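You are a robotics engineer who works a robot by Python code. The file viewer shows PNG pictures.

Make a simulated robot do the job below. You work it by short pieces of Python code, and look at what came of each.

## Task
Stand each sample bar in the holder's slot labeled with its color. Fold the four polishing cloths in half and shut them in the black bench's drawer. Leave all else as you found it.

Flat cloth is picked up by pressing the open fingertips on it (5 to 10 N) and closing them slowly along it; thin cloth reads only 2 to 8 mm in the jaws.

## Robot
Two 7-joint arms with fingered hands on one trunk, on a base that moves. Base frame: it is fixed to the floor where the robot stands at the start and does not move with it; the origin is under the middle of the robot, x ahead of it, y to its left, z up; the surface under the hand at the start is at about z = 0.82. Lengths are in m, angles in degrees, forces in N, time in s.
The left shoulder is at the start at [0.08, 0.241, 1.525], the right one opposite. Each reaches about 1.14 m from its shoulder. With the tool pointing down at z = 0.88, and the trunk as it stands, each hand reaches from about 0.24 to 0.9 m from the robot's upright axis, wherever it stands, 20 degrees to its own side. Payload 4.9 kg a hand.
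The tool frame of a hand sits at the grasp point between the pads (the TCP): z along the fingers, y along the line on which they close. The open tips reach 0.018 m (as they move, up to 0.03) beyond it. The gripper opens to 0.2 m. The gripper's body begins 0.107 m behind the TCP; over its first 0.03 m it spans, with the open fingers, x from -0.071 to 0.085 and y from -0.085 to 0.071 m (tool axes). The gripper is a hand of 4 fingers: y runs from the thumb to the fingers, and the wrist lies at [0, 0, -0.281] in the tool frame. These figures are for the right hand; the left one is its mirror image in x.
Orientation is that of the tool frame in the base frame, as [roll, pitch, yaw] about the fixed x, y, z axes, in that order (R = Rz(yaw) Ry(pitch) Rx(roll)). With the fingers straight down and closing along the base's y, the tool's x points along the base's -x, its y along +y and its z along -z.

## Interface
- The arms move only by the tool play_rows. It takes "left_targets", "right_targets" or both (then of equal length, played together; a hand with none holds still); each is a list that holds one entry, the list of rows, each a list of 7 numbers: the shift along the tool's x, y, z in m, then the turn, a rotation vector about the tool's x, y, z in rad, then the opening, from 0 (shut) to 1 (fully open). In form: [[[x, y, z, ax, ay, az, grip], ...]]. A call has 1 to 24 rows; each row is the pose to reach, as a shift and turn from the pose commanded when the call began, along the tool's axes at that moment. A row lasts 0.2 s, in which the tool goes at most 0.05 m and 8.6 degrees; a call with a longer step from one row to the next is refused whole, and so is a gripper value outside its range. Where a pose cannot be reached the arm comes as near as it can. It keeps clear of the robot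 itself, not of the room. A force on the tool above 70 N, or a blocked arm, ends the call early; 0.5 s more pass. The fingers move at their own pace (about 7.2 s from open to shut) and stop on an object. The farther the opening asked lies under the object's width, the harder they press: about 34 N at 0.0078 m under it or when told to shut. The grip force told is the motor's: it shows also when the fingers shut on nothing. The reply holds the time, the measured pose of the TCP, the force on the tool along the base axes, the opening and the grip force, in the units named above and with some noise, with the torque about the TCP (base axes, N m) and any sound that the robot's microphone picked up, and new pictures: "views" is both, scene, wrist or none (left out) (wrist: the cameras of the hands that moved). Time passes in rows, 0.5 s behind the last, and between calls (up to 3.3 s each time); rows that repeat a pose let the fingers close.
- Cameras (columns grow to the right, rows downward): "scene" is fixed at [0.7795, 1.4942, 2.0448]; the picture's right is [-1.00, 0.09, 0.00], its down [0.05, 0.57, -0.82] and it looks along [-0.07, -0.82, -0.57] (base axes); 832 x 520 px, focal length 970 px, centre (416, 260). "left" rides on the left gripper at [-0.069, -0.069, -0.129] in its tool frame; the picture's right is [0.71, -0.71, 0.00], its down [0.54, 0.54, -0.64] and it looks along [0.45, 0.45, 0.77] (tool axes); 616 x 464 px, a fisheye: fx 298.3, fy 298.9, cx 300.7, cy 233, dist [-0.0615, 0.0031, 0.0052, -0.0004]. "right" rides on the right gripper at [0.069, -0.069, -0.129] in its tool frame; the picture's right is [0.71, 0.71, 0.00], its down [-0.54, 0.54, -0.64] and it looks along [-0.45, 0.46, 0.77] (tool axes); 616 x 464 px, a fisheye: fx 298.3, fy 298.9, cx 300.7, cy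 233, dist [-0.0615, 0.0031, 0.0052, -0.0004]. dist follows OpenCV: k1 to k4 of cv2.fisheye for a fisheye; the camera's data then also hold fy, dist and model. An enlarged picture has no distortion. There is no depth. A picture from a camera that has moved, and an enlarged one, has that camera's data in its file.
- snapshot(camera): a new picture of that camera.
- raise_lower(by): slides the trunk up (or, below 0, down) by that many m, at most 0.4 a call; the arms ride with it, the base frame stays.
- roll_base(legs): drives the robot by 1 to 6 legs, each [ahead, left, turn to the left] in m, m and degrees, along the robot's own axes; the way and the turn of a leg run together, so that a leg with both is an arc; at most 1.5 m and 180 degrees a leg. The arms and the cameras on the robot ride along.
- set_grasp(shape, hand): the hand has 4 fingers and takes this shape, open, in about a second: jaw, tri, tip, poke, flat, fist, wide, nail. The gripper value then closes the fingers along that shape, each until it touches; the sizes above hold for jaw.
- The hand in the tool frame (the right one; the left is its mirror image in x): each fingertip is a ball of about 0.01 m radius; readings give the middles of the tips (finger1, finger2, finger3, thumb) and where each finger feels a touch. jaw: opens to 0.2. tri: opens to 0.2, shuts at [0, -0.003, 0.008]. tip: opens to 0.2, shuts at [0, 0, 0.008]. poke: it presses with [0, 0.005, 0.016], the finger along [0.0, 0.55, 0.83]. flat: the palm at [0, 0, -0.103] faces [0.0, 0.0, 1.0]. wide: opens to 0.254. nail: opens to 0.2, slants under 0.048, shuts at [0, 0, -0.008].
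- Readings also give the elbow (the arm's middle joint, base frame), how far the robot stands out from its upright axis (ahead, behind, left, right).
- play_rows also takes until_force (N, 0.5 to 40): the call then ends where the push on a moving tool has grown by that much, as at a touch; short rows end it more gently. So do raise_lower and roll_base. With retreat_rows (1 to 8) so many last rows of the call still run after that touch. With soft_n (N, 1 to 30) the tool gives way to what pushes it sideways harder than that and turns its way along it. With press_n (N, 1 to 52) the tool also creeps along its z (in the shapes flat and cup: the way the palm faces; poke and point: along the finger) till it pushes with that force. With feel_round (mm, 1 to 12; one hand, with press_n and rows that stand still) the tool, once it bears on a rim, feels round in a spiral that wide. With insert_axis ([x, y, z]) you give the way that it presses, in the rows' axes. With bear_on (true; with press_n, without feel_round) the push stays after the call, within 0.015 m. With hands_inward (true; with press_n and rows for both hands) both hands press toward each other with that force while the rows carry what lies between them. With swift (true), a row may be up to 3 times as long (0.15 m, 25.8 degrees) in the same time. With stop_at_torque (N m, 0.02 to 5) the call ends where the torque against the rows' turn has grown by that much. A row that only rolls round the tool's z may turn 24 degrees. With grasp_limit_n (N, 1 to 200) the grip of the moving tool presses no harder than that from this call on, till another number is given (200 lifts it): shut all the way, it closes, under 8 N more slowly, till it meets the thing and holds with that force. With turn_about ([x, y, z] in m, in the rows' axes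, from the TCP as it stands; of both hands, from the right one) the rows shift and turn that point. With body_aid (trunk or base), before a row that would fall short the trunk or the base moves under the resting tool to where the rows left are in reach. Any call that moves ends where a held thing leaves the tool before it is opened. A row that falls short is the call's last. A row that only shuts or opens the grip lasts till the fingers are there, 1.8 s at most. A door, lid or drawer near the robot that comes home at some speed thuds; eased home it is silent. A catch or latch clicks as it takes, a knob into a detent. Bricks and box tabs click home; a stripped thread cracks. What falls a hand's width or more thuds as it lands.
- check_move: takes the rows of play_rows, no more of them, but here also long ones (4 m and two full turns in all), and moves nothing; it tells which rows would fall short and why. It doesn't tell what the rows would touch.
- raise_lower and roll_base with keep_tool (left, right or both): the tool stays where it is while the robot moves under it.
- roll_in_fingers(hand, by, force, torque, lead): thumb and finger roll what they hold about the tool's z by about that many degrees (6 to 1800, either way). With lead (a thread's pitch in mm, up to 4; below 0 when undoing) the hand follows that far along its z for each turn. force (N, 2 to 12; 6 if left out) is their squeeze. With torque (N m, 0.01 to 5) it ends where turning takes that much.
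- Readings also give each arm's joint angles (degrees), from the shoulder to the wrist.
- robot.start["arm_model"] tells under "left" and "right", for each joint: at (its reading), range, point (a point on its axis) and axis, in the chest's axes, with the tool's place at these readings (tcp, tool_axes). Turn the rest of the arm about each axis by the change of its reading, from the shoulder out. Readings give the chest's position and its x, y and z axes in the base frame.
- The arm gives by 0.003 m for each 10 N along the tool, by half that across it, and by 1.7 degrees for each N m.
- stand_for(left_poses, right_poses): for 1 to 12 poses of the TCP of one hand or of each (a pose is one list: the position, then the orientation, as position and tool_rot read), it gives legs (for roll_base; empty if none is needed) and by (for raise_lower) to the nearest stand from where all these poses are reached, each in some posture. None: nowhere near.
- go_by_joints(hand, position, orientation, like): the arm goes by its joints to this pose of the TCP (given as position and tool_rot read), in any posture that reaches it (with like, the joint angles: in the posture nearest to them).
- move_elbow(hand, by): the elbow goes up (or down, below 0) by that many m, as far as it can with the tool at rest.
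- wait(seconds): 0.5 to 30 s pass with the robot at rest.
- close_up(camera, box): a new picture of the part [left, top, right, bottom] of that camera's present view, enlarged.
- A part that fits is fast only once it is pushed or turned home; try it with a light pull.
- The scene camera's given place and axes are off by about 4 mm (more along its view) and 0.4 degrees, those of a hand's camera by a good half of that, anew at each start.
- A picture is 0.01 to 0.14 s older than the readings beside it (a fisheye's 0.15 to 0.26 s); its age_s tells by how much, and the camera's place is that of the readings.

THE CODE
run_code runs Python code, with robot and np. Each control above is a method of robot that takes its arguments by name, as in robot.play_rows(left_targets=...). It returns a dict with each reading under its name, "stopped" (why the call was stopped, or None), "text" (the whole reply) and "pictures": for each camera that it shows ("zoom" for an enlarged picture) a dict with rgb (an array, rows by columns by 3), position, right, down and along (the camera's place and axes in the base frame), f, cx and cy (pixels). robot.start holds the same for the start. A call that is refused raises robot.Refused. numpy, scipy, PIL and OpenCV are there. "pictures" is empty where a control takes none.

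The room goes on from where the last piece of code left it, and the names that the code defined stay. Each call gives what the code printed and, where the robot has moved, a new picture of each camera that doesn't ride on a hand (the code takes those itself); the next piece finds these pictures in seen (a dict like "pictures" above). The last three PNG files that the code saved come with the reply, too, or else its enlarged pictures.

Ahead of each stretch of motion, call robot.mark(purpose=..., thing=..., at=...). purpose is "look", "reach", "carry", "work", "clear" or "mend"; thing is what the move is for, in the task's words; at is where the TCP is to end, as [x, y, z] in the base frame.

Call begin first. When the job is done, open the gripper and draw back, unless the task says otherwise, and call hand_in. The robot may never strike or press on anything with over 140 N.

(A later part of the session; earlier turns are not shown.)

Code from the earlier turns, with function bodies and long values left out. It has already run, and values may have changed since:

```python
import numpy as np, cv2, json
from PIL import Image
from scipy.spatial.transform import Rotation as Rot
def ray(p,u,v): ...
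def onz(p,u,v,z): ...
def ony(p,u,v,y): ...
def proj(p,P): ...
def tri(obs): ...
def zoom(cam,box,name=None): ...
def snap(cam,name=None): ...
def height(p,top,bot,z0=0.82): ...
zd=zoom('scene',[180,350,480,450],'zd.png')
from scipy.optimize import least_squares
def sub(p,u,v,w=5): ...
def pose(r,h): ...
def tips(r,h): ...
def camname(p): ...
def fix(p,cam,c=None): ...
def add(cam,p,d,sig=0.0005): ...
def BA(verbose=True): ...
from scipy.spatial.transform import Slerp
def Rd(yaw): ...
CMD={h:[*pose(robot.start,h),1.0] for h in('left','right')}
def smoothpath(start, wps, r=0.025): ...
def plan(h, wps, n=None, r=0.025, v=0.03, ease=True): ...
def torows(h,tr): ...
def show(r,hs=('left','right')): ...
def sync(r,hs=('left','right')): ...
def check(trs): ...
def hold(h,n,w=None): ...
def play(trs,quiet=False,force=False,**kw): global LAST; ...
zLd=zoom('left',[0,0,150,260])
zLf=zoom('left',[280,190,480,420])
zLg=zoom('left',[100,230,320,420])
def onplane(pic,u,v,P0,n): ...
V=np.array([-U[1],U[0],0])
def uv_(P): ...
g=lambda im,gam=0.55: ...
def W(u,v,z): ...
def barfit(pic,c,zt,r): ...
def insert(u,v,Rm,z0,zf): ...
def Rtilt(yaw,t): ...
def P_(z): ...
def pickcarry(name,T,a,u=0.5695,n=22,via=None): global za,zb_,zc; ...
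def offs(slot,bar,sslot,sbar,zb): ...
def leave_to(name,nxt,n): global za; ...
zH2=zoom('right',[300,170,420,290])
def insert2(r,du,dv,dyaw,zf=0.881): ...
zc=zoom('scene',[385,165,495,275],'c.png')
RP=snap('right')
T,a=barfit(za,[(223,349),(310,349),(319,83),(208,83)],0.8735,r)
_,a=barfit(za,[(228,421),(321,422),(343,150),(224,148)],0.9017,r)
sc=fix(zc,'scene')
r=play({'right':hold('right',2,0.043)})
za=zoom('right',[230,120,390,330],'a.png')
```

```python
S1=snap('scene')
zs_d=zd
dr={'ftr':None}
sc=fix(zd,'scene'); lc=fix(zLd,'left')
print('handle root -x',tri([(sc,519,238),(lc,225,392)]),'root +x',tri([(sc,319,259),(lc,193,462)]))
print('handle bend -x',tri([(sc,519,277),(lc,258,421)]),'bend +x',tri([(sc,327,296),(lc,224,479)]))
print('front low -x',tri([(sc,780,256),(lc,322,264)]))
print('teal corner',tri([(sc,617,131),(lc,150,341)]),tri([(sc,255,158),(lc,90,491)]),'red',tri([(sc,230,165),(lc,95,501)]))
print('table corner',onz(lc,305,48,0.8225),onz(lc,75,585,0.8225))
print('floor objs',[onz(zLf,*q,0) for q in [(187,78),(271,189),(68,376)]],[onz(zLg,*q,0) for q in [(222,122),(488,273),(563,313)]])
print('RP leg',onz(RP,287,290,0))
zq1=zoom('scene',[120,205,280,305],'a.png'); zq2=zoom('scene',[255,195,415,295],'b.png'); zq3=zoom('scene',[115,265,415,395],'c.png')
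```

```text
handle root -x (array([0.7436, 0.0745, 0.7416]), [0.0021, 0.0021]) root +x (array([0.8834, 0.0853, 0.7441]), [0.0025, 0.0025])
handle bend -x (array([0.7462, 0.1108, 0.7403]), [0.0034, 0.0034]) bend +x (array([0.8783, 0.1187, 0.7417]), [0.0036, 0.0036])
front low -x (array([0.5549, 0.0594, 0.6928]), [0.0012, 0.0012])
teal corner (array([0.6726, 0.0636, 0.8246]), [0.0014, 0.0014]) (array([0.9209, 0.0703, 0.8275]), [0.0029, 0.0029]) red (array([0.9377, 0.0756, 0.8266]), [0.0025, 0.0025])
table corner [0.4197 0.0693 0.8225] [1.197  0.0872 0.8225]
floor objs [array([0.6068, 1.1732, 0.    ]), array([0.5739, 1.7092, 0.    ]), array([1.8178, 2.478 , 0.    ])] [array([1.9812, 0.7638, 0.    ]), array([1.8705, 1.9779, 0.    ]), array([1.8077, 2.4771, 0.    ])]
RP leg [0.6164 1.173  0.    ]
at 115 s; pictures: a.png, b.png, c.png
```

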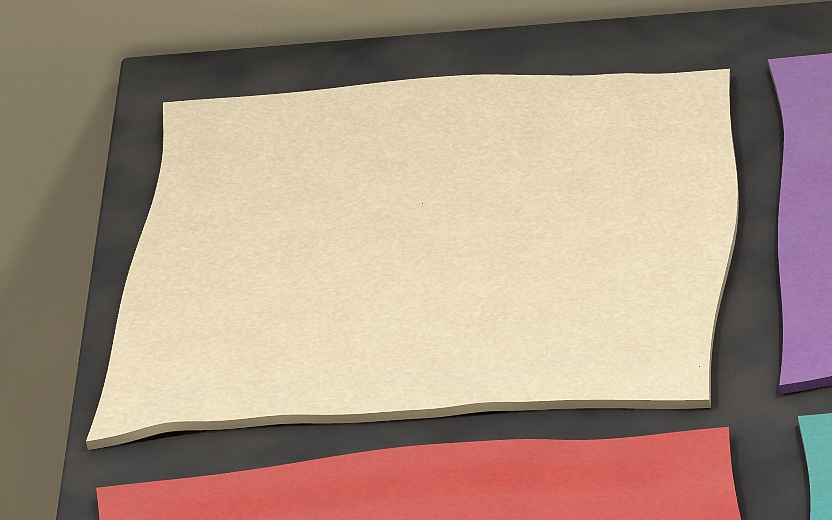

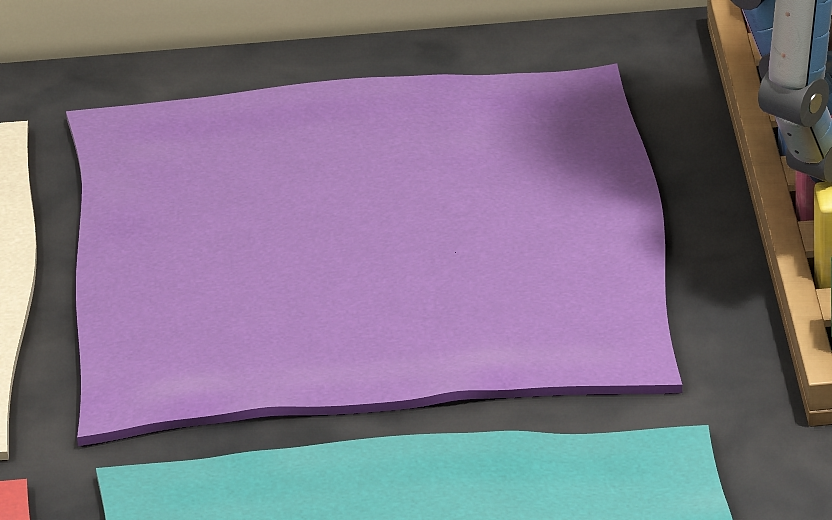

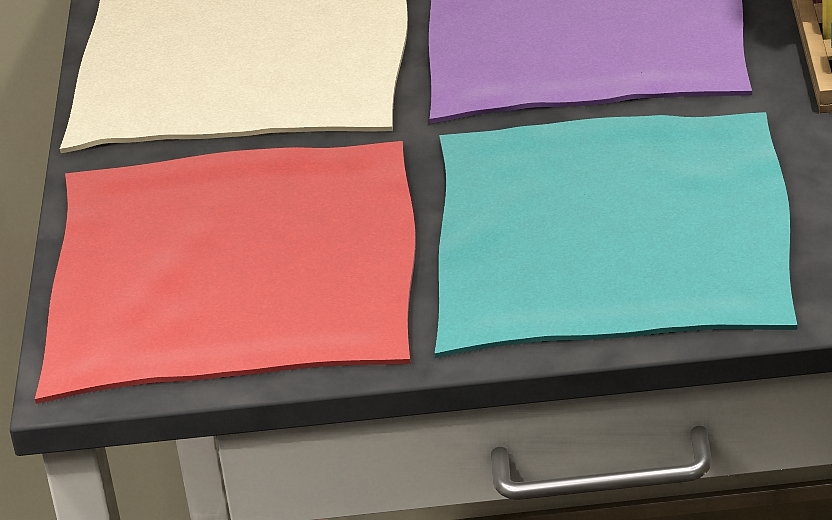

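```python
def sp(pic,q,z=0.827):
    X=onz(fix(pic,'scene'),*q,z); return uv_(X)+np.array([0,-0.0026,0])
CL={'cream':(zq1,[(163,102),(729,69),(710,400),(87,441)]),'purple':(zq2,[(66,111),(618,64),(682,385),(80,437)]),'red':(zq3,[(65,173),(403,141),(410,354),(36,397)]),'teal':(zq3,[(440,135),(766,112),(797,320),(436,351)])}
CC={}
for n,(p,c) in CL.items():
    Q=np.array([sp(p,q) for q in c]); CC[n]=Q; print(n,Q[:,:2].round(3).tolist(),'centre',Q.mean(0))
print('edge',sp(zq3,(10,432),0.8225),sp(S1,(520,351),0.8225),sp(zq1,(122,59),0.8225))
for q in [(560,490),(580,440),(640,400),(675,350),(700,290),(722,230),(735,170),(760,70)]:
    o,d=ray(fix(S1,'scene'),*q); t=-(o[:2]@d[:2])/(d[:2]@d[:2]); X=o+t*d; print('trunk r',np.hypot(*X[:2]).round(3),'z',X[2].round(3))
am=robot.start['arm_model']
def fk(h,q):
    m=am[h]; pts=[np.array(x) for x in m['point']]; axs=[np.array(x) for x in m['axis']]; tcp=np.array(m['tcp']); T=np.array(m['tool_axes']).T
    R=np.eye(3);t=np.zeros(3);out=[]
    for i in range(7):
        out.append(R@pts[i]+t)
        Ri=Rot.from_rotvec(axs[i]/np.linalg.norm(axs[i])*np.radians(q[i]-m['at'][i])).as_matrix()
        t=t+R@(pts[i]-Ri@pts[i]); R=R@Ri
    return R@tcp+t,R@T,out
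ch=np.array(r['chest position'])
print(fk('right',r['right_joint angles'])[0]+ch,r['right_position'])
for q4 in (2,10,20,30,40):
    q=list(am['right']['at']);q[3]=q4; o=fk('right',q)[2]; print(q4,np.linalg.norm(o[5]-o[1]))
for y in ('purple','cream','teal','red'):
    c=CC[y].mean(0)
    print(y,robot.stand_for(left_poses=[[*W(c[0]+0.085,c[1],0.83),180,0,48.6]],right_poses=[[*W(c[0]-0.085,c[1],0.83),180,0,138.6]])['text'])
```

```text
cream [[1.18, -0.513], [0.932, -0.503], [0.946, -0.252], [1.193, -0.263]] centre [ 1.0628 -0.3828  0.827 ]
purple [[0.915, -0.508], [0.666, -0.51], [0.67, -0.257], [0.917, -0.258]] centre [ 0.792  -0.3835  0.827 ]
red [[1.187, -0.231], [0.939, -0.233], [0.94, 0.013], [1.188, 0.018]] centre [ 1.0634 -0.1082  0.827 ]
teal [[0.911, -0.236], [0.663, -0.228], [0.675, 0.018], [0.922, 0.013]] centre [ 0.7928 -0.1084  0.827 ]
edge [1.2028 0.0456 0.8225] [0.4499 0.0457 0.8225] [ 1.2013 -0.5598  0.8225]
trunk r 0.293 z 0.229
trunk r 0.262 z 0.401
trunk r 0.145 z 0.544
trunk r 0.092 z 0.7
trunk r 0.068 z 0.865
trunk r 0.051 z 1.013
trunk r 0.051 z 1.146
trunk r 0.046 z 1.345
[ 0.5899 -0.3248  0.8862] [0.5901, -0.3252, 0.8815]
2 0.8613220204790688
10 0.8639574949560804
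20 0.8613425682912269
30 0.85218279357125
40 0.836548225885553
purple legs: [[0.075, -0.225, 0.0], [0.0, 0.0, -30.0]]
by: -0.4
cream legs: [[0.75, 0.225, 0.0], [0.0, 0.0, -60.0]]
by: -0.1
teal legs: [[0.075, -0.075, 0.0], [0.0, 0.0, -15.0]]
by: -0.4
red legs: [[0.75, 0.225, 0.0], [0.0, 0.0, -15.0]]
by: 0.0
at 115 s; pictures: scene
```

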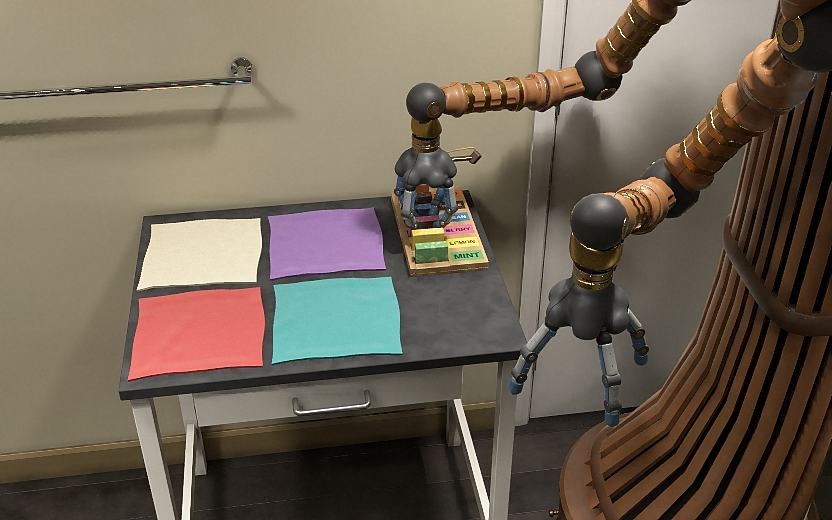

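```python
def ik(h,p,R,like,w=0.02):
    lo,hi=np.array(am[h]['range']).T
    def f(q):
        t,T,_=fk(h,q); return np.concatenate([(t-p)*10,Rot.from_matrix(T@R.T).as_rotvec()*3,np.radians(q-like)*w])
    so=least_squares(f,np.clip(like,lo+1,hi-1),bounds=(lo,hi)); t,T,o=fk(h,so.x)
    return so.x.round(0),round(float(np.linalg.norm(t-p)),4),o[3].round(2)
def Rpitch(yaw,ax_yaw,t):  # vertical hand with given yaw, then fingers swung by t toward direction ax_yaw
    a=np.radians(ax_yaw); return Rot.from_rotvec(np.radians(t)*np.array([np.sin(a),-np.cos(a),0])).as_matrix()@Rd(yaw)
print(Rpitch(-45,0,80)[:,2])
like=np.array([70,32,-88,98,32,-97,-114.])
for cz in (1.525,1.40,1.28):
    print('chest',cz)
    for ah in (0.63,0.48,0.33):
        print(' handle',ah,ik('left',np.array([ah,0.22,0.742-cz]),Rpitch(-45,0,80),np.array([30,30,-30,70,0,20,-100.])))
    for ah,z in ((0.885,0.83),(0.885,0.98),(0.61,0.83),(0.42,0.85),(0.30,0.73),(0.24,0.73)):
        print(' cloth',ah,z,ik('left',np.array([ah,0.085,z-cz]),Rd(-45),like),ik('right',np.array([ah,-0.085,z-cz]),Rd(135),like*[1,1,1,1,1,1,0.2]))
```

```text
[ 0.9848 -0.     -0.1736]
chest 1.525
 handle 0.63 (array([  32.,  -10.,  -26.,   60.,  -12.,   28., -129.]), 0.0, array([ 0.05,  0.21, -0.45]))
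 handle 0.48 (array([  21.,  -26.,   -9.,   72.,  -21.,   34., -123.]), 0.0, array([-0.07,  0.18, -0.42]))
 handle 0.33 (array([  15.,  -38.,   -2.,   75.,  -19.,   44., -125.]), 0.0, array([-0.16,  0.18, -0.38]))
 cloth 0.885 0.83 (array([  -6.,   60.,  -60.,   11.,   55.,  -60., -118.]), 0.0358, array([ 0.47,  0.17, -0.21])) (array([ -6.,  60., -61.,  11.,  56., -60., -29.]), 0.0354, array([ 0.47, -0.16, -0.21]))
 cloth 0.885 0.98 (array([  -5.,   69.,  -62.,   13.,   58.,  -76., -118.]), 0.0011, array([ 0.5 ,  0.17, -0.14])) (array([ -4.,  69., -62.,  15.,  58., -76., -28.]), 0.0007, array([ 0.5 , -0.17, -0.14]))
 cloth 0.61 0.83 (array([ 36.,  31., -81.,  84.,  31., -90., -92.]), 0.0, array([ 0.29,  0.35, -0.38])) (array([ 37.,  31., -81.,  84.,  31., -90.,  -3.]), 0.0, array([ 0.29, -0.35, -0.38]))
 cloth 0.42 0.85 (array([  75.,   26., -122.,  113.,   22.,  -98.,  -83.]), 0.0, array([ 0.16,  0.4 , -0.41])) (array([  76.,   26., -122.,  113.,   22.,  -97.,    8.]), 0.0, array([ 0.16, -0.4 , -0.41]))
 cloth 0.3 0.73 (array([  81.,   32., -147.,  106.,   17.,  -79.,  -68.]), 0.0, array([ 0.13,  0.45, -0.4 ])) (array([  81.,   33., -147.,  106.,   18.,  -79.,   22.]), 0.0, array([ 0.13, -0.45, -0.39]))
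 cloth 0.24 0.73 (array([  46.,   47., -147.,  109.,   27.,  -70.,  -35.]), 0.0086, array([ 0.3 ,  0.44, -0.33])) (array([  47.,   47., -147.,  109.,   27.,  -70.,   54.]), 0.0101, array([ 0.3 , -0.44, -0.33]))
chest 1.4
 handle 0.63 (array([  17.,  -19.,  -13.,   89.,  -24.,    9., -117.]), 0.0, array([-0.02,  0.2 , -0.44]))
 handle 0.48 (array([  13.,  -36.,   -6.,   99.,  -23.,   18., -118.]), 0.0, array([-0.15,  0.19, -0.39]))
 handle 0.33 (array([  12.,  -51.,   -2.,  101.,  -21.,   31., -120.]), 0.0, array([-0.24,  0.17, -0.32]))
 cloth 0.885 0.83 (array([  -6.,   68.,  -61.,   11.,   57.,  -73., -119.]), 0.0054, array([ 0.49,  0.16, -0.15])) (array([ -6.,  68., -62.,  12.,  58., -73., -29.]), 0.005, array([ 0.49, -0.16, -0.15]))
 cloth 0.885 0.98 (array([   6.,   70.,  -62.,   40.,   56.,  -92., -106.]), 0.0001, array([ 0.51,  0.25, -0.13])) (array([  7.,  70., -62.,  41.,  56., -92., -16.]), 0.0001, array([ 0.51, -0.25, -0.13]))
 cloth 0.61 0.83 (array([  36.,   36.,  -77.,   98.,   36., -104.,  -87.]), 0.0, array([ 0.32,  0.37, -0.36])) (array([  37.,   36.,  -77.,   98.,   36., -104.,    2.]), 0.0, array([ 0.31, -0.37, -0.36]))
 cloth 0.42 0.85 (array([  68.,   25., -109.,  126.,   26., -115.,  -80.]), 0.0, array([ 0.18,  0.39, -0.41])) (array([  69.,   25., -110.,  126.,   26., -115.,    9.]), 0.0, array([ 0.18, -0.39, -0.41]))
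 cloth 0.3 0.73 (array([  81.,   35., -143.,  124.,   20.,  -95.,  -66.]), 0.0, array([ 0.14,  0.47, -0.39])) (array([  82.,   36., -143.,  124.,   21.,  -94.,   24.]), 0.0, array([ 0.14, -0.47, -0.38]))
 cloth 0.24 0.73 (array([  66.,   44., -147.,  128.,   22.,  -89.,  -46.]), 0.0001, array([ 0.21,  0.5 , -0.34])) (array([  65.,   45., -147.,  128.,   23.,  -88.,   45.]), 0.0001, array([ 0.22, -0.5 , -0.34]))
chest 1.28
 handle 0.63 (array([  58.,  -32.,  -34.,  110., -115.,   26.,  -42.]), 0.0001, array([-0.01,  0.05, -0.4 ]))
 handle 0.48 (array([   5.,  -42.,   -5.,  119.,  -20.,    2., -118.]), 0.0, array([-0.19,  0.22, -0.36]))
 handle 0.33 (array([   9.,  -61.,   -3.,  122.,  -22.,   19., -118.]), 0.0, array([-0.29,  0.18, -0.26]))
 cloth 0.885 0.83 (array([   5.,   69.,  -62.,   37.,   56.,  -89., -108.]), 0.0001, array([ 0.5 ,  0.24, -0.14])) (array([  6.,  69., -62.,  38.,  56., -89., -18.]), 0.0001, array([ 0.5 , -0.24, -0.14]))
 cloth 0.885 0.98 (array([   8.,   77.,  -59.,   46.,   58., -102., -104.]), 0.0, array([ 0.52,  0.27, -0.08])) (array([   8.,   77.,  -59.,   46.,   59., -102.,  -14.]), 0.0, array([ 0.52, -0.27, -0.08]))
 cloth 0.61 0.83 (array([  33.,   43.,  -71.,  106.,   45., -115.,  -80.]), 0.0, array([ 0.36,  0.38, -0.32])) (array([  34.,   43.,  -71.,  107.,   45., -115.,    9.]), 0.0, array([ 0.36, -0.38, -0.32]))
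 cloth 0.42 0.85 (array([  48.,   48.,  -96.,  135.,   55., -115.,  -54.]), 0.0, array([ 0.33,  0.46, -0.3 ])) (array([  49.,   48.,  -96.,  135.,   55., -115.,   36.]), 0.0, array([ 0.32, -0.46, -0.3 ]))
 cloth 0.3 0.73 (array([  79.,   33., -134.,  138.,   25., -112.,  -65.]), 0.0, array([ 0.15,  0.45, -0.39])) (array([  80.,   33., -134.,  139.,   25., -112.,   25.]), 0.0, array([ 0.15, -0.45, -0.39]))
 cloth 0.24 0.73 (array([  80.,   36., -144.,  143.,   22., -111.,  -57.]), 0.0, array([ 0.14,  0.47, -0.38])) (array([  80.,   37., -144.,  143.,   22., -110.,   33.]), 0.0, array([ 0.14, -0.47, -0.38]))
at 115 s; pictures: none, as the robot has not moved
```

```python
for zt in (0.80,0.9): print(zt,[uv_(onz(zLf,*q,zt)).round(2) for q in [(250,420),(440,350),(160,436),(440,378),(195,380)]])
p=CMD['right'][0]
r=play({'right':plan('right',[([p[0],p[1],0.955],None,None)],n=5)})
robot.mark(purpose='reach',thing="black bench's drawer",at=list(W(0.8175,0.06,0.742)))
r=robot.roll_base(legs=[[0.0,0.45,-20]]); sync(r); show(r)
snap('left','l.png');snap('right','r.png')
```

```text
0.8 [array([0.71, 1.15, 0.8 ]), array([0.42, 1.08, 0.8 ]), array([0.86, 1.13, 0.8 ]), array([0.44, 1.17, 0.8 ]), array([0.71, 0.98, 0.8 ])]
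0.9 [array([0.61, 0.88, 0.9 ]), array([0.4 , 0.83, 0.9 ]), array([0.71, 0.87, 0.9 ]), array([0.42, 0.89, 0.9 ]), array([0.61, 0.76, 0.9 ])]
t 116.8 stopped: None
right [0.5904, -0.3254, 0.9551] [-180.0, 0.0, 139.9] F [-0.1, 1.9, 0.7] w 0.043 gf 0.1 elb [0.205, -0.467, 1.159] q [70.2, 34.3, -84.5, 105.2, 35.5, -105.4, -25.9]
right joints allow a turn about the tool's z of: [220.0, -170.0] | base [0.0002, 0.0005, 0.1] chest [0.0047, -0.0018, 1.5265] out [0.66, 0.3, 0.47, 0.56]
t 119.8 stopped: None
left [0.5816, 0.6287, 1.008] [179.7, -0.1, 83.1] F [1.4, -0.3, 0.2] w 0.1999 gf 0.1 elb [0.259, 0.41, 1.144] q [106.1, -33.2, -67.8, 133.6, -33.7, -115.0, -45.1]
right [0.5214, -0.0636, 0.9543] [-180.0, -0.1, 119.9] F [0.6, -0.5, 1.4] w 0.043 gf 0.1 elb [0.111, -0.064, 1.16] q [70.2, 34.3, -84.5, 105.1, 35.5, -105.4, -26.0]
 | base [0.0778, 0.4472, -19.8] chest [0.0816, 0.4403, 1.5265] out [0.66, 0.3, 0.46, 0.56]
at 120 s; pictures: scene, l.png, r.png
```

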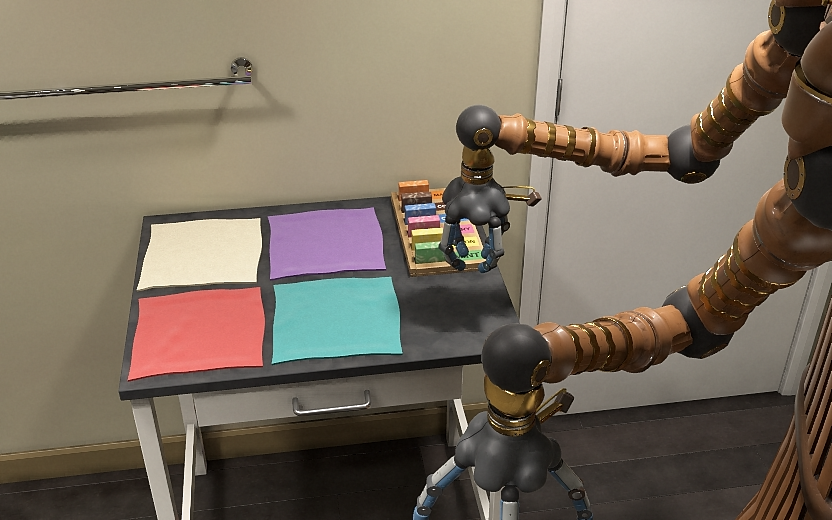

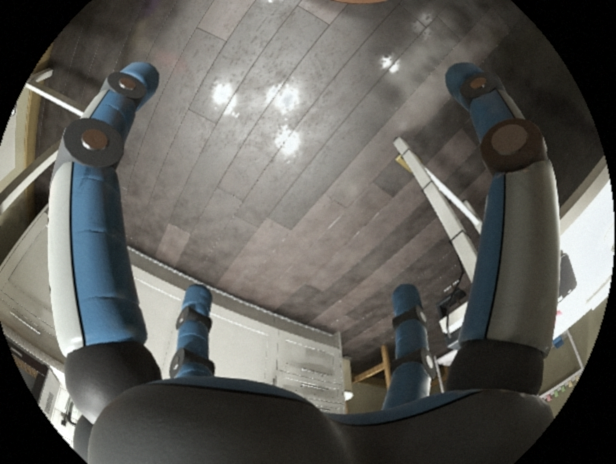

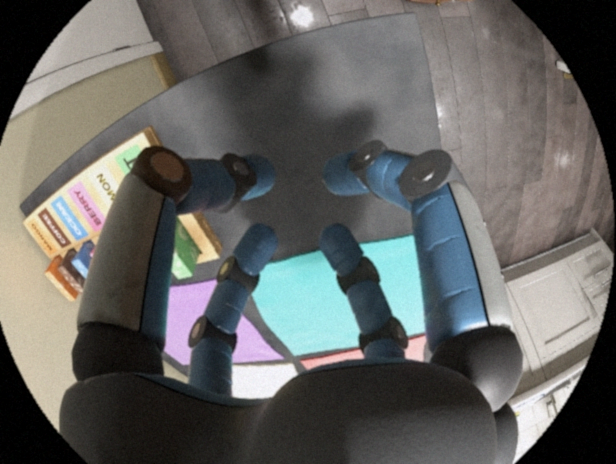

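```python
zLo=zoom('left',[400,130,616,400],'a.png')
zoom('scene',[385,170,495,280],'b.png')
Image.fromarray(zLf['rgb']).save('c.png')
```

```text
at 120 s; pictures: a.png, b.png, c.png
```

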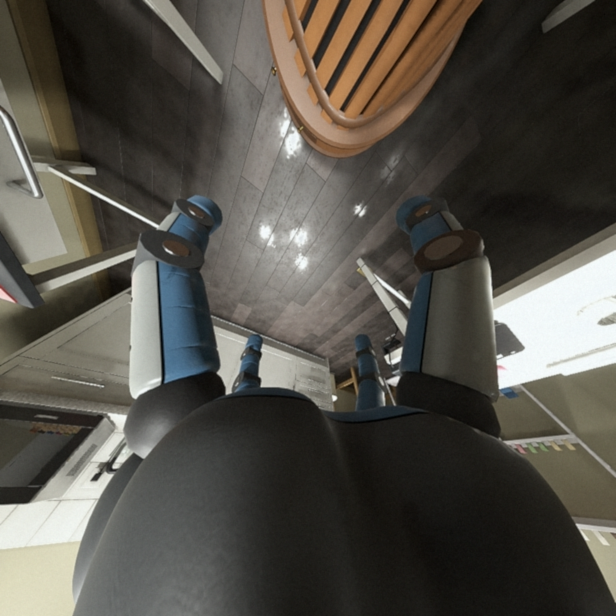

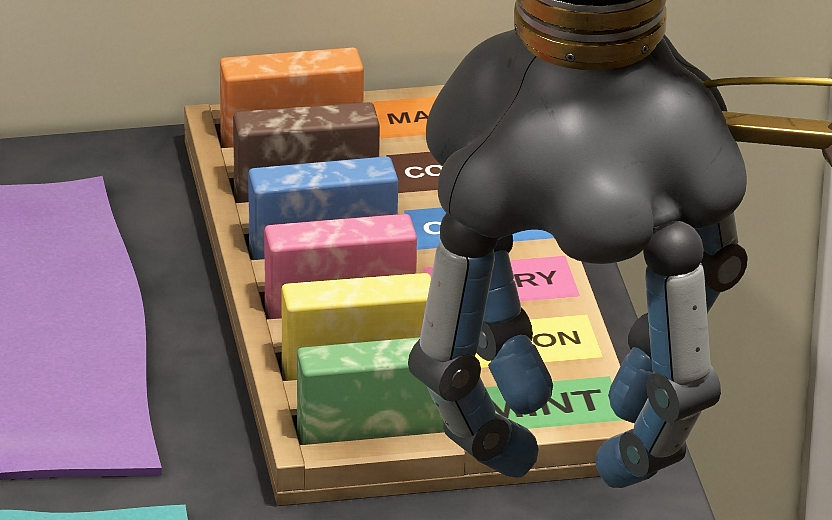

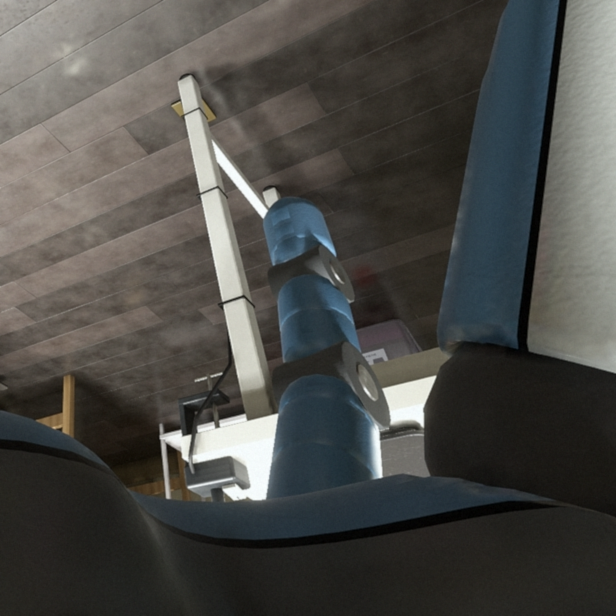

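```python
def leg(r,u,v,hd=-86.4):
    x,y,h=r['robot x, y, heading']; d=W(u,v,0)[:2]-[x,y]; c,s_=np.cos(np.radians(h)),np.sin(np.radians(h))
    b=np.array([c*d[0]+s_*d[1],-s_*d[0]+c*d[1]]); th=np.radians(hd-h)
    if abs(th)>1e-4: b=np.linalg.solve(np.array([[np.sin(th),-(1-np.cos(th))],[1-np.cos(th),np.sin(th)]])/th,b)
    return [float(b[0]),float(b[1]),float(hd-h)]
lg=leg(r,0.60,0.66);print(lg)
r=robot.roll_base(legs=[lg]); sync(r); show(r)
print(uv_(np.array([*r['robot x, y, heading'][:2],0])),uv_(pose(r,'left')[0]),uv_(pose(r,'right')[0]))
snap('left','l.png');snap('right','r.png')
```

```text
[0.09388403547857646, 0.5643558003829872, -66.60000000000001]
t 123.3 stopped: None
left [0.9321, 0.3082, 1.0079] [179.7, -0.1, 16.6] F [0.3, 0.2, 0.8] w 0.1999 gf 0.0 elb [0.603, 0.517, 1.144] q [106.1, -33.2, -67.8, 133.6, -33.7, -115.0, -45.1]
right [0.2731, 0.0877, 0.9545] [-180.0, -0.1, 53.4] F [-0.3, 1.2, -0.2] w 0.043 gf 0.0 elb [0.109, 0.464, 1.159] q [70.3, 34.3, -84.5, 105.2, 35.5, -105.4, -26.0]
cut short: leg 1 | base [0.563, 0.6976, -86.3] chest [0.5603, 0.6919, 1.5265] out [0.66, 0.3, 0.46, 0.56]
[0.6057 0.6609 0.    ] [0.9496 0.2491 1.0079] [0.2781 0.0704 0.9545]
at 123 s; pictures: scene, l.png, r.png
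```

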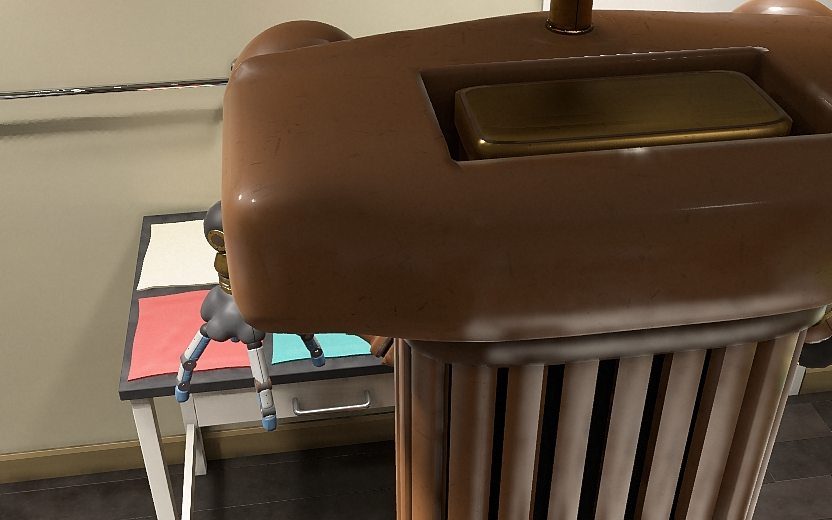

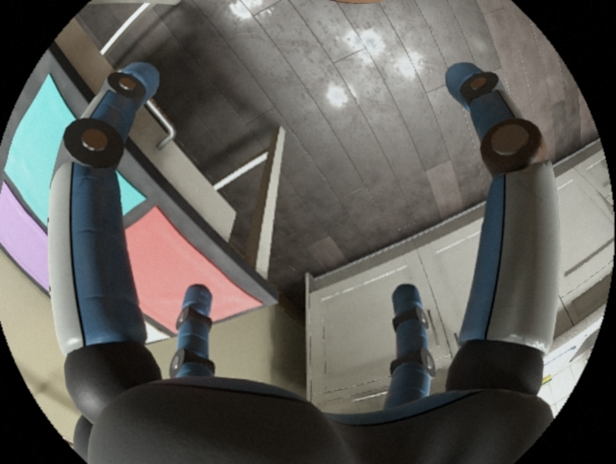

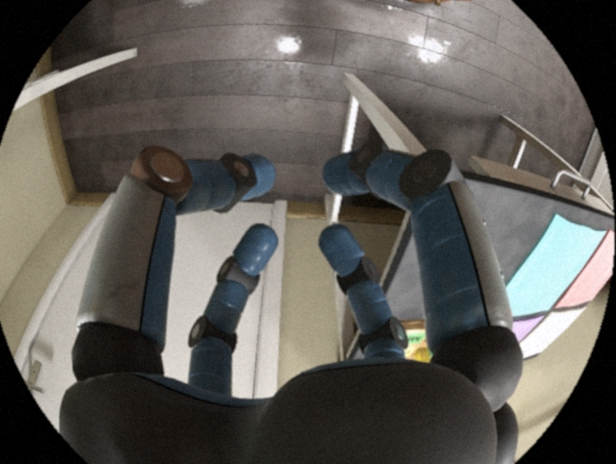

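```python
print(r['text'][-400:])
L2=snap('left'); zh=zoom('left',[100,70,260,250],'a.png')
def chestT(r): return np.array(r['chest position']),np.array(r['chest axes']).T
cp,cR=chestT(r)
RH=Rpitch(-86.4-45,-86.4,82); print(RH)
pre=W(0.8175,0.20,0.762)
q0=np.array(r['left_joint angles'])
for like in ([20,-20,-10,70,-20,30,-120.],[60,10,-60,70,30,30,-170.],[60,-20,-50,80,-20,30,-100.]):
    q1,e,el=ik('left',cR.T@(pre-cp),cR.T@RH,np.array(like)); print(q1,e,el)
    for t in np.linspace(0,1,9):
        tcp,T,o=fk('left',q0+(q1-q0)*t); print('  ',uv_(cp+cR@tcp).round(2),(cR@T[:,2]).round(1),'wrist',uv_(cp+cR@o[5]).round(2),'elbow',uv_(cp+cR@o[3]).round(2))
```

```text
.0, -0.0306, 0.0085]]
right_joint angles: [70.3, 34.3, -84.5, 105.2, 35.5, -105.4, -26.0]
right_elbow: [0.109, 0.464, 1.159]
trunk travel left (down, up): [-0.544, 0.296]
robot x, y, heading: [0.563, 0.6976, -86.3]
stands out: [0.66, 0.3, 0.46, 0.56]
chest position: [0.5603, 0.6919, 1.5265]
chest axes: [[0.0608, -0.9981, -0.0031], [0.9981, 0.0608, 0.0021], [-0.0019, -0.0032, 1.0]]
cut short: leg 1
[[-0.6995 -0.7119  0.0622]
 [-0.1426  0.0538 -0.9883]
 [ 0.7002 -0.7002 -0.1392]]
[  20.  -29.   -8.   75.  -21.   36. -124.] 0.0 [-0.09  0.17 -0.41]
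   [0.95 0.25 1.01] [ 0. -0. -1.] wrist [0.95 0.25 1.29] elbow [0.63 0.48 1.14]
   [0.96 0.21 0.95] [ 0.2 -0.1 -1. ] wrist [0.92 0.24 1.22] elbow [0.63 0.52 1.14]
   [0.96 0.18 0.89] [ 0.3 -0.2 -0.9] wrist [0.88 0.24 1.15] elbow [0.63 0.57 1.13]
   [0.94 0.15 0.84] [ 0.4 -0.3 -0.9] wrist [0.84 0.25 1.08] elbow [0.64 0.61 1.13]
   [0.92 0.13 0.8 ] [ 0.4 -0.5 -0.8] wrist [0.81 0.28 1.01] elbow [0.65 0.65 1.13]
   [0.89 0.13 0.77] [ 0.4 -0.7 -0.6] wrist [0.8  0.33 0.95] elbow [0.68 0.68 1.12]
   [0.86 0.14 0.75] [ 0.3 -0.8 -0.5] wrist [0.79 0.38 0.89] elbow [0.71 0.71 1.12]
   [0.83 0.17 0.75] [ 0.2 -0.9 -0.3] wrist [0.8  0.43 0.84] elbow [0.74 0.73 1.12]
   [0.82 0.2  0.76] [ 0.1 -1.  -0.1] wrist [0.82 0.48 0.8 ] elbow [0.78 0.75 1.12]
[   4.  -28.   -5.   75.    1.   35. -138.] 0.0 [-0.1   0.23 -0.41]
   [0.95 0.25 1.01] [ 0. -0. -1.] wrist [0.95 0.25 1.29] elbow [0.63 0.48 1.14]
   [0.94 0.2  0.94] [ 0.1 -0.1 -1. ] wrist [0.91 0.24 1.22] elbow [0.63 0.53 1.14]
   [0.92 0.16 0.88] [ 0.2 -0.3 -0.9] wrist [0.86 0.24 1.15] elbow [0.63 0.58 1.13]
   [0.88 0.13 0.83] [ 0.2 -0.4 -0.9] wrist [0.82 0.26 1.08] elbow [0.64 0.63 1.13]
   [0.84 0.12 0.79] [ 0.2 -0.6 -0.8] wrist [0.79 0.29 1.01] elbow [0.67 0.67 1.12]
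   [0.81 0.13 0.76] [ 0.2 -0.7 -0.6] wrist [0.77 0.34 0.95] elbow [0.7  0.71 1.12]
   [0.79 0.15 0.75] [ 0.1 -0.9 -0.5] wrist [0.77 0.39 0.89] elbow [0.74 0.73 1.12]
   [0.8  0.17 0.75] [ 0.1 -0.9 -0.3] wrist [0.79 0.44 0.84] elbow [0.79 0.75 1.11]
   [0.81 0.2  0.76] [ 0.1 -1.  -0.1] wrist [0.82 0.48 0.8 ] elbow [0.83 0.75 1.11]
[  39.  -31.  -12.   75.  -44.   42. -110.] 0.0 [-0.07  0.12 -0.41]
   [0.95 0.25 1.01] [ 0. -0. -1.] wrist [0.95 0.25 1.29] elbow [0.63 0.48 1.14]
   [0.98 0.22 0.95] [ 0.2 -0.  -1. ] wrist [0.93 0.24 1.22] elbow [0.63 0.51 1.14]
   [1.  0.2 0.9] [ 0.4 -0.1 -0.9] wrist [0.9  0.24 1.15] elbow [0.63 0.55 1.14]
   [1.01 0.17 0.85] [ 0.5 -0.3 -0.8] wrist [0.87 0.25 1.08] elbow [0.63 0.58 1.13]
   [0.99 0.14 0.82] [ 0.6 -0.4 -0.7] wrist [0.84 0.28 1.02] elbow [0.64 0.62 1.13]
   [0.96 0.13 0.79] [ 0.5 -0.6 -0.6] wrist [0.82 0.31 0.95] elbow [0.65 0.65 1.13]
   [0.91 0.13 0.77] [ 0.4 -0.8 -0.4] wrist [0.81 0.36 0.89] elbow [0.67 0.68 1.13]
   [0.86 0.16 0.76] [ 0.3 -0.9 -0.3] wrist [0.81 0.42 0.84] elbow [0.69 0.7  1.12]
   [0.81 0.2  0.76] [ 0.1 -1.  -0.1] wrist [0.81 0.48 0.8 ] elbow [0.72 0.73 1.12]
at 123 s; pictures: a.png
```

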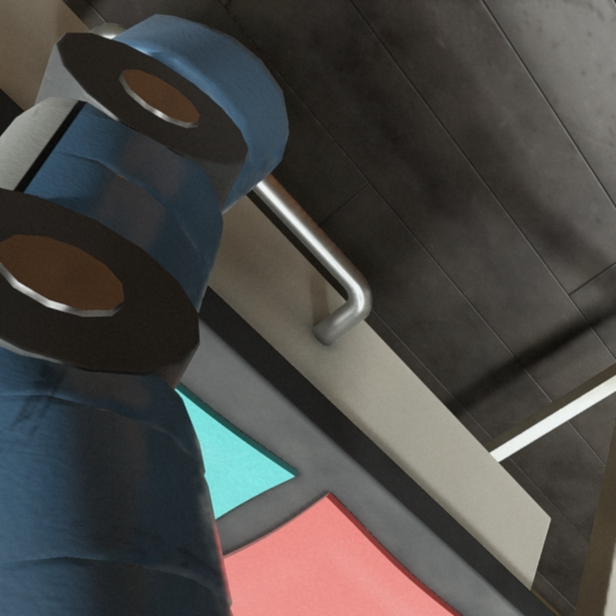

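```python
sc=fix(zd,'scene')
print('root',*[uv_(x) if i==0 else x for i,x in enumerate(tri([(sc,319,259),(zLd,193,462),(zh,326,334)]))])
print('bend',*[uv_(x) if i==0 else x for i,x in enumerate(tri([(sc,324,294),(zLd,224,479),(zh,360,301)]))])
print('corner',*[uv_(x) if i==0 else x for i,x in enumerate(tri([(sc,52,333),(zh,551,518)]))])
print('teal',uv_(onz(zh,297,474,0.827)),'red',uv_(onz(zh,331,493,0.827)))
trL=plan('left',[(W(0.87,0.27,0.85),Rot.from_matrix(CMD['left'][1]).__class__.from_matrix(Slerp([0,1],Rot.from_matrix([CMD['left'][1],RH]))(0.6).as_matrix()).as_matrix(),0.046),(W(0.8175,0.19,0.761),RH,0.046)],n=24,r=0.06,ease=False)
trR=plan('right',[(W(0.57,0.20,0.97),Rd(48.6),0.07)],n=24)
check({'left':trL,'right':trR})
print(max(np.degrees((Rot.from_matrix(a[1]).inv()*Rot.from_matrix(b[1])).magnitude()) for a,b in zip(trL,trL[1:])))
```

```text
root [0.8856 0.0313 0.7446] [0.0018, 0.0037, 0.0024]
bend [0.8838 0.0632 0.7424] [0.0026, 0.0031, 0.002]
corner [1.075  0.0288 0.6974] [0.0002, 0.0002]
teal [0.9217 0.0156 0.827 ] red [0.939  0.0208 0.827 ]
left hand would fall short: row 6, 10, 11, 12, 13, 14, 15, 16, 17, 18, 19, 20, 21, 22, 23, 24 (row 6: the arm would meet the robot's body; short by 0.011 m and 6.0 degrees; another posture of the arm reaches the last pose; with body_aid the robot looks for a place from which the rows are in reach)
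left fingertips at the last pose, as now bent (base frame): [[0.883, 0.249, 0.683], [0.727, 0.239, 0.683], [0.729, 0.218, 0.837], [0.884, 0.227, 0.837]]
right fingertips at the last pose, as now bent (base frame): [[0.578, 0.259, 0.962], [0.58, 0.215, 0.962], [0.537, 0.212, 0.962], [0.534, 0.256, 0.962]]
6.4929309345388715
at 123 s; pictures: scene
```

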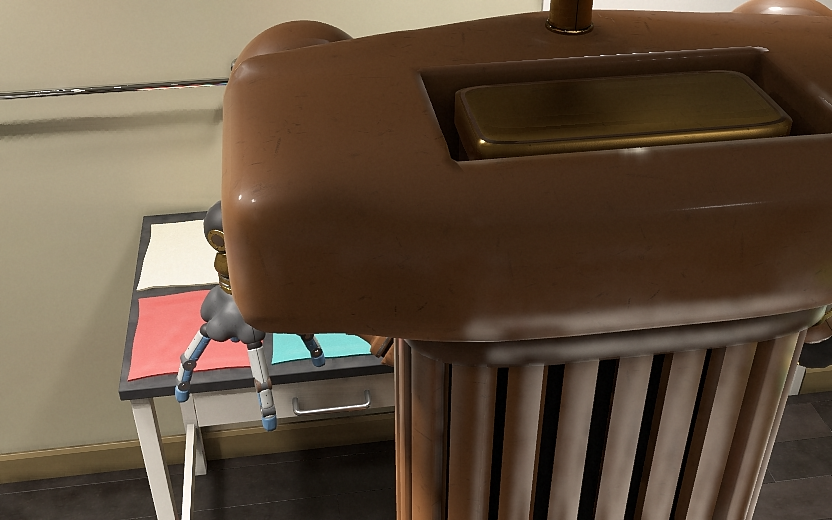

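```python
def boxd(P,lo,hi): return np.linalg.norm(np.maximum(0,np.maximum(np.array(lo)-P,P-np.array(hi))))
def clearance(h,tcp,T,rt=0.11):
    pts=[tcp+T@np.array(x) for x in [(rt,0,.008),(-rt,0,.008),(0,rt,.008),(0,-rt,.008),(-0.069 if h=='left' else 0.069,-.069,-.129)]]
    return min(min(boxd(uv_(cp+cR@x),(0.42,-0.57,0.69),(1.21,0.046,0.83)),boxd(uv_(cp+cR@x),(0.74,0,0.73),(0.89,0.07,0.75))) for x in pts)-0.012
for tilt,pos in ((82,(0.8175,0.24,0.775)),(82,(0.84,0.28,0.79)),(60,(0.85,0.27,0.82)),(45,(0.87,0.27,0.85))):
  Rg=Rpitch(-86.4-45,-86.4,tilt)
  for like in ([10,-10,-10,70,0,30,-135.],[0,10,-40,75,-40,40,-90.],[40,20,-70,80,-70,40,-80.],[40,25,-70,85,80,-40,-160.]):
    q1,e,el=ik('left',cR.T@(W(*pos)-cp),cR.T@Rg,np.array(like))
    cl=min(clearance('left',*fk('left',q0+(q1-q0)*t)[:2]) for t in np.linspace(0,1,21))
    print(tilt,pos,q1,e,el,round(cl,3))
```

```text
82 (0.8175, 0.24, 0.775) [   6.  -33.   -5.   79.   -3.   36. -135.] 0.0 [-0.13  0.22 -0.4 ] 0.014
82 (0.8175, 0.24, 0.775) [  28.  -34.   -7.   79.  -34.   40. -115.] 0.0 [-0.11  0.14 -0.39] 0.02
82 (0.8175, 0.24, 0.775) [  51.  -36.   -9.   79.  -60.   50. -101.] 0.0 [-0.06  0.06 -0.39] 0.035
82 (0.8175, 0.24, 0.775) [ -13.  -33.   -2.   79.   24.   38. -153.] 0.0 [-0.12  0.29 -0.4 ] 0.026
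82 (0.84, 0.28, 0.79) [   3.  -38.   -1.   83.   -3.   37. -133.] 0.0 [-0.17  0.23 -0.38] 0.027
82 (0.84, 0.28, 0.79) [  24.  -38.   -2.   83.  -35.   42. -112.] 0.0 [-0.15  0.14 -0.38] 0.033
82 (0.84, 0.28, 0.79) [ 48. -39.  -3.  83. -61.  53. -98.] 0.0 [-0.09  0.06 -0.37] 0.055
82 (0.84, 0.28, 0.79) [ -16.  -38.   -0.   83.   26.   39. -153.] 0.0 [-0.16  0.31 -0.38] 0.039
60 (0.85, 0.27, 0.82) [  -0.  -45.    1.  109.    1.   -4. -135.] 0.0 [-0.21  0.25 -0.35] 0.086
60 (0.85, 0.27, 0.82) [ -5. -45.   1. 109. -39.  -5. -94.] 0.0 [-0.21  0.27 -0.35] 0.1
60 (0.85, 0.27, 0.82) [  49.  -47.   -6.  109. -109.   37.  -52.] 0.0 [-0.12  0.02 -0.34] 0.108
60 (0.85, 0.27, 0.82) [   3.  -45.    0.  109.   36.   -5. -172.] 0.0 [-0.21  0.23 -0.35] 0.085
45 (0.87, 0.27, 0.85) [  -0.  -44.    3.  122.    6.  -33. -139.] 0.0 [-0.21  0.25 -0.35] 0.116
45 (0.87, 0.27, 0.85) [  60.  -48.  -12.  122. -145.   51.  -26.] 0.0 [-0.07 -0.03 -0.33] 0.125
45 (0.87, 0.27, 0.85) [  70.  -49.  -13.  122. -144.   56.  -34.] 0.0 [-0.02 -0.06 -0.32] 0.129
45 (0.87, 0.27, 0.85) [  25.  -44.   -4.  122.   23.  -38. -172.] 0.0 [-0.18  0.12 -0.35] 0.105
at 123 s; pictures: none, as the robot has not moved
```

```python
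Rg=Rpitch(-86.4-45,-86.4,72); pos=W(0.835,0.29,0.81)
q1,e,el=ik('left',cR.T@(pos-cp),cR.T@Rg,np.array([0,-40,0,95,0,15,-135.])); print(q1,el,min(clearance('left',*fk('left',q0+(q1-q0)*t)[:2]) for t in np.linspace(0,1,21)))
r=robot.go_by_joints(hand='left',position=list(pos),orientation=list(Rot.from_matrix(Rg).as_euler('xyz',degrees=True)),like=list(map(float,q1)))
sync(r); show(r)
trL=plan('left',[(W(0.8175,0.20,0.762),RH,0.046),(W(0.8175,0.105,0.749),RH,0.046)],n=24,r=0.04)
trL=[(p,R,0.23) for p,R,_ in trL]
trR=plan('right',[(W(0.57,0.20,0.97),Rd(48.6),0.07)],n=24)
r=play({'left':trL,'right':trR})
snap('left','l.png');snap('right','r.png')
```

```text
[   2.  -44.   -1.   97.   -0.   19. -136.] [-0.21  0.23 -0.35] 0.05676087006068001
t 133.2 stopped: None
left [0.8149, 0.342, 0.8093] [-114.8, -42.1, -159.3] F [-3.3, -2.4, 1.0] w 0.1999 gf 0.1 elb [0.776, 0.914, 1.178] q [2.9, -44.5, -1.5, 97.5, -4.5, 18.9, -132.4]
right [0.2748, 0.0878, 0.9548] [-180.0, 0.0, 53.4] F [0.7, 0.9, -0.9] w 0.043 gf 0.1 elb [0.11, 0.462, 1.16] q [69.9, 34.4, -84.3, 104.8, 35.6, -105.3, -26.0]
 | base [0.5634, 0.6975, -86.3] chest [0.5622, 0.6944, 1.5261] out [0.66, 0.3, 0.36, 0.56]
t 139.1 stopped: None
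left [0.8101, 0.156, 0.7498] [-101.0, -44.5, -168.6] F [-2.4, 0.7, 2.1] w 0.0468 gf 0.0 elb [0.779, 0.723, 1.088] q [10.5, -17.5, -9.0, 66.8, -2.5, 32.7, -135.7]
right [0.5555, 0.2355, 0.9698] [-179.9, 0.1, 48.4] F [-1.4, 1.9, -0.9] w 0.0702 gf 0.1 elb [0.163, 0.354, 1.191] q [44.9, 42.6, -103.2, 118.8, 42.3, -102.8, 29.1]
left joints allow a turn about the tool's z of: [30.0, -340.0] | right joints allow a turn about the tool's z of: [160.0, -240.0] | base [0.5634, 0.6975, -86.3] chest [0.5633, 0.693, 1.5265] out [0.58, 0.3, 0.34, 0.5]
at 139 s; pictures: scene, l.png, r.png
```

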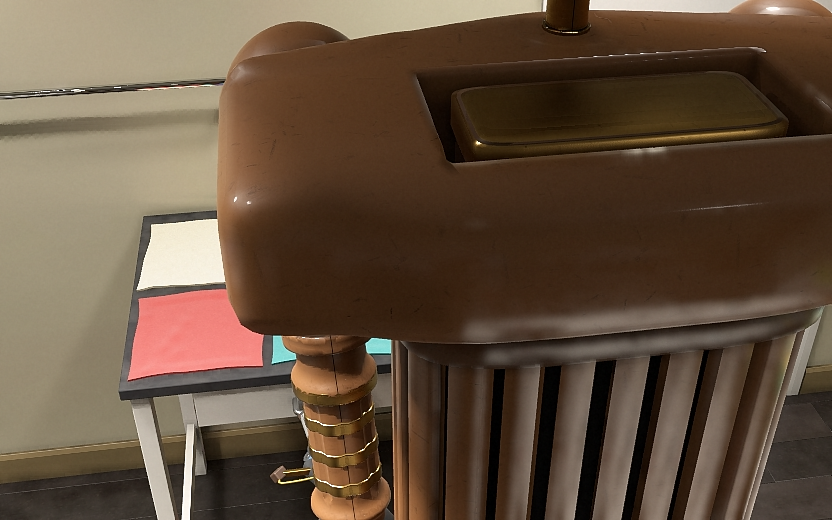

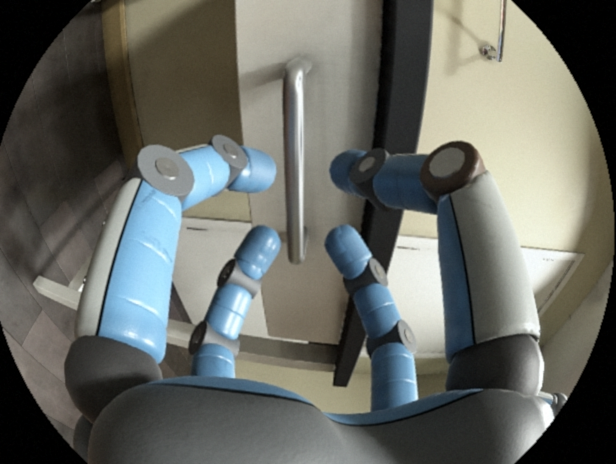

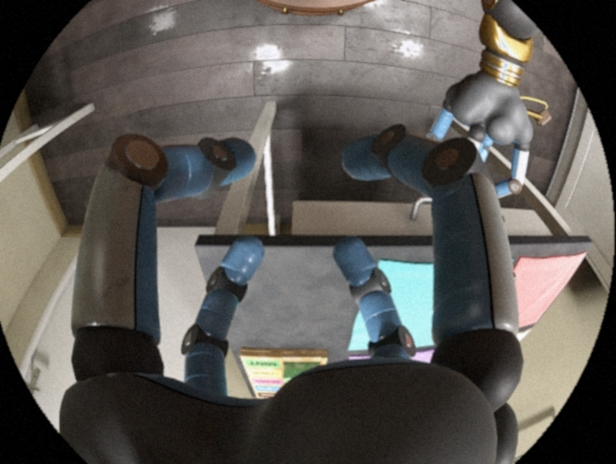

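```python
L3=snap('left')
for q in [(293,80),(294,150),(295,250)]: print(uv_(onplane(L3,*q,W(0,0.0635,0),V)))
print('bend',*[uv_(x) if i==0 else x for i,x in enumerate(tri([(sc,324,294),(L3,294,72),(zh,360,301)]))])
print('bend2',*[uv_(x) if i==0 else x for i,x in enumerate(tri([(sc,521,276),(L3,295,258),(zLd,258,421)]))])
print('top lower edge',uv_(onplane(L3,386,110,W(0,0.0456,0),V)),uv_(onplane(L3,424,110,W(0,0.0456,0),V)))
print([uv_(t) for t in tips(r,'left')])
```

```text
[0.8857 0.0635 0.7395]
[0.8399 0.0635 0.7398]
[0.7544 0.0635 0.7397]
bend [0.8857 0.0613 0.7387] [0.0013, 0.0047, 0.0037]
bend2 [0.7496 0.0652 0.7414] [0.0025, 0.0021, 0.0045]
top lower edge [0.8667 0.0456 0.7967] [0.8709 0.0456 0.8222]
[array([0.8419, 0.1   , 0.7258]), array([0.796 , 0.0999, 0.7267]), array([0.7946, 0.0941, 0.7704]), array([0.8419, 0.0937, 0.7716])]
at 139 s; pictures: none, as the robot has not moved
```

```python
r=play({'left':plan('left',[(W(0.8175,0.0615,0.7405),RH,None)],n=6)},until_force=8)
r=play({'left':hold('left',2,0.0)},grasp_limit_n=30); print(r['left_fingertips'])
snap('left','l.png')
```

```text
t 141.3 stopped: None
left [0.813, 0.1122, 0.7414] [-101.0, -44.5, -168.6] F [-2.7, 0.2, 3.3] w 0.0468 gf 0.0 elb [0.787, 0.678, 1.081] q [12.4, -11.7, -11.9, 60.8, -0.4, 33.0, -137.0]
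left joints allow a turn about the tool's z of: [60.0, -340.0] | base [0.5634, 0.6975, -86.3] chest [0.5635, 0.6924, 1.5265] out [0.62, 0.3, 0.34, 0.5]
t 143.6 stopped: None
left [0.8132, 0.1116, 0.7412] [-101.0, -44.5, -168.6] F [-2.7, -2.7, 3.6] w 0.0002 gf 17.9 elb [0.787, 0.678, 1.08] q [12.4, -11.7, -11.9, 60.8, -0.4, 32.9, -137.0]
left_mean force: [-2.77, -0.14, 3.15] | right_mean force: [-1.41, 1.89, -0.99] | left joints allow a turn about the tool's z of: [60.0, -340.0] | base [0.5634, 0.6975, -86.3] chest [0.5636, 0.6922, 1.5265] out [0.62, 0.3, 0.34, 0.5]
[[-0.0124, -0.0008, 0.0068], [-0.0023, 0.0112, 0.008], [0.0092, 0.0015, 0.0088], [0.0, -0.0091, 0.0087]]
at 144 s; pictures: scene, l.png
```

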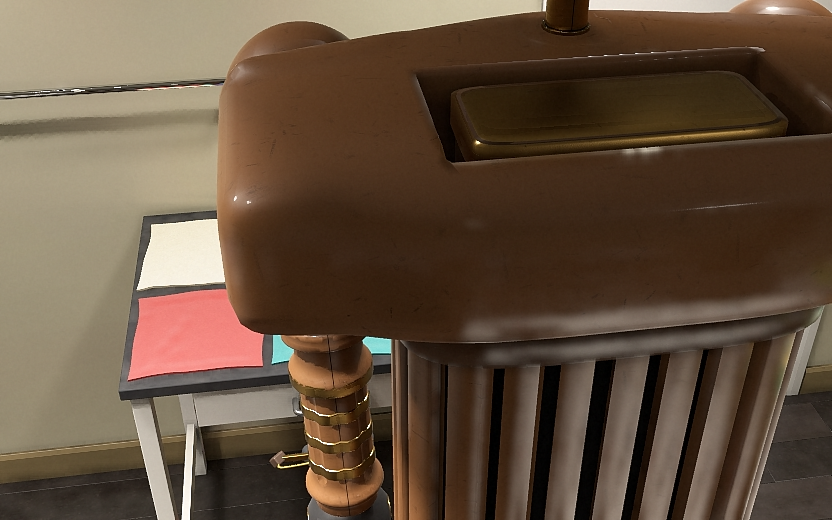

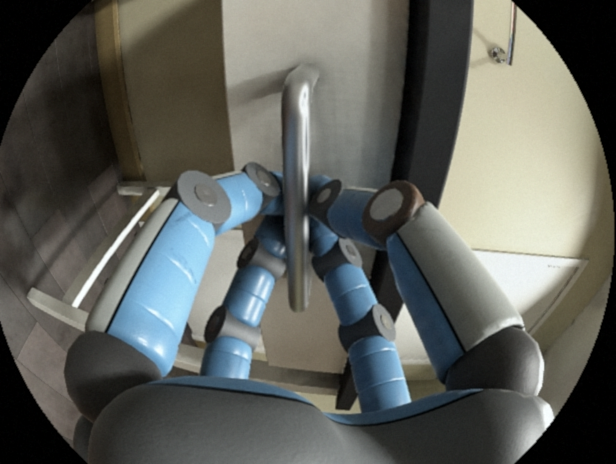

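```python
robot.mark(purpose='work',thing="black bench's drawer",at=list(W(0.8175,0.35,0.7405)))
p,R,_=CMD['left']
tr=[(p+V*d,R,0) for d in np.arange(1,13)*0.005]
r=play({'left':tr},until_force=30); print(uv_(pose(r,'left')[0]),r['left_fingertips'])
snap('left','l.png');snap('right','r.png')
```

```text
t 146.5 stopped: None
left [0.8103, 0.1666, 0.7411] [-100.8, -44.6, -168.8] F [-1.9, -16.4, 2.4] w 0.0002 gf 29.9 elb [0.779, 0.724, 1.088] q [10.9, -17.7, -8.8, 65.2, -3.5, 34.9, -135.0]
left joints allow a turn about the tool's z of: [30.0, -340.0] | base [0.5634, 0.6975, -86.3] chest [0.5638, 0.691, 1.5265] out [0.57, 0.3, 0.34, 0.5]
[0.8192 0.1154 0.7411] [[-0.0106, -0.0001, 0.0059], [-0.0011, 0.0096, 0.0079], [0.008, 0.0018, 0.0094], [-0.0007, -0.0076, 0.0069]]
at 146 s; pictures: scene, l.png, r.png
```

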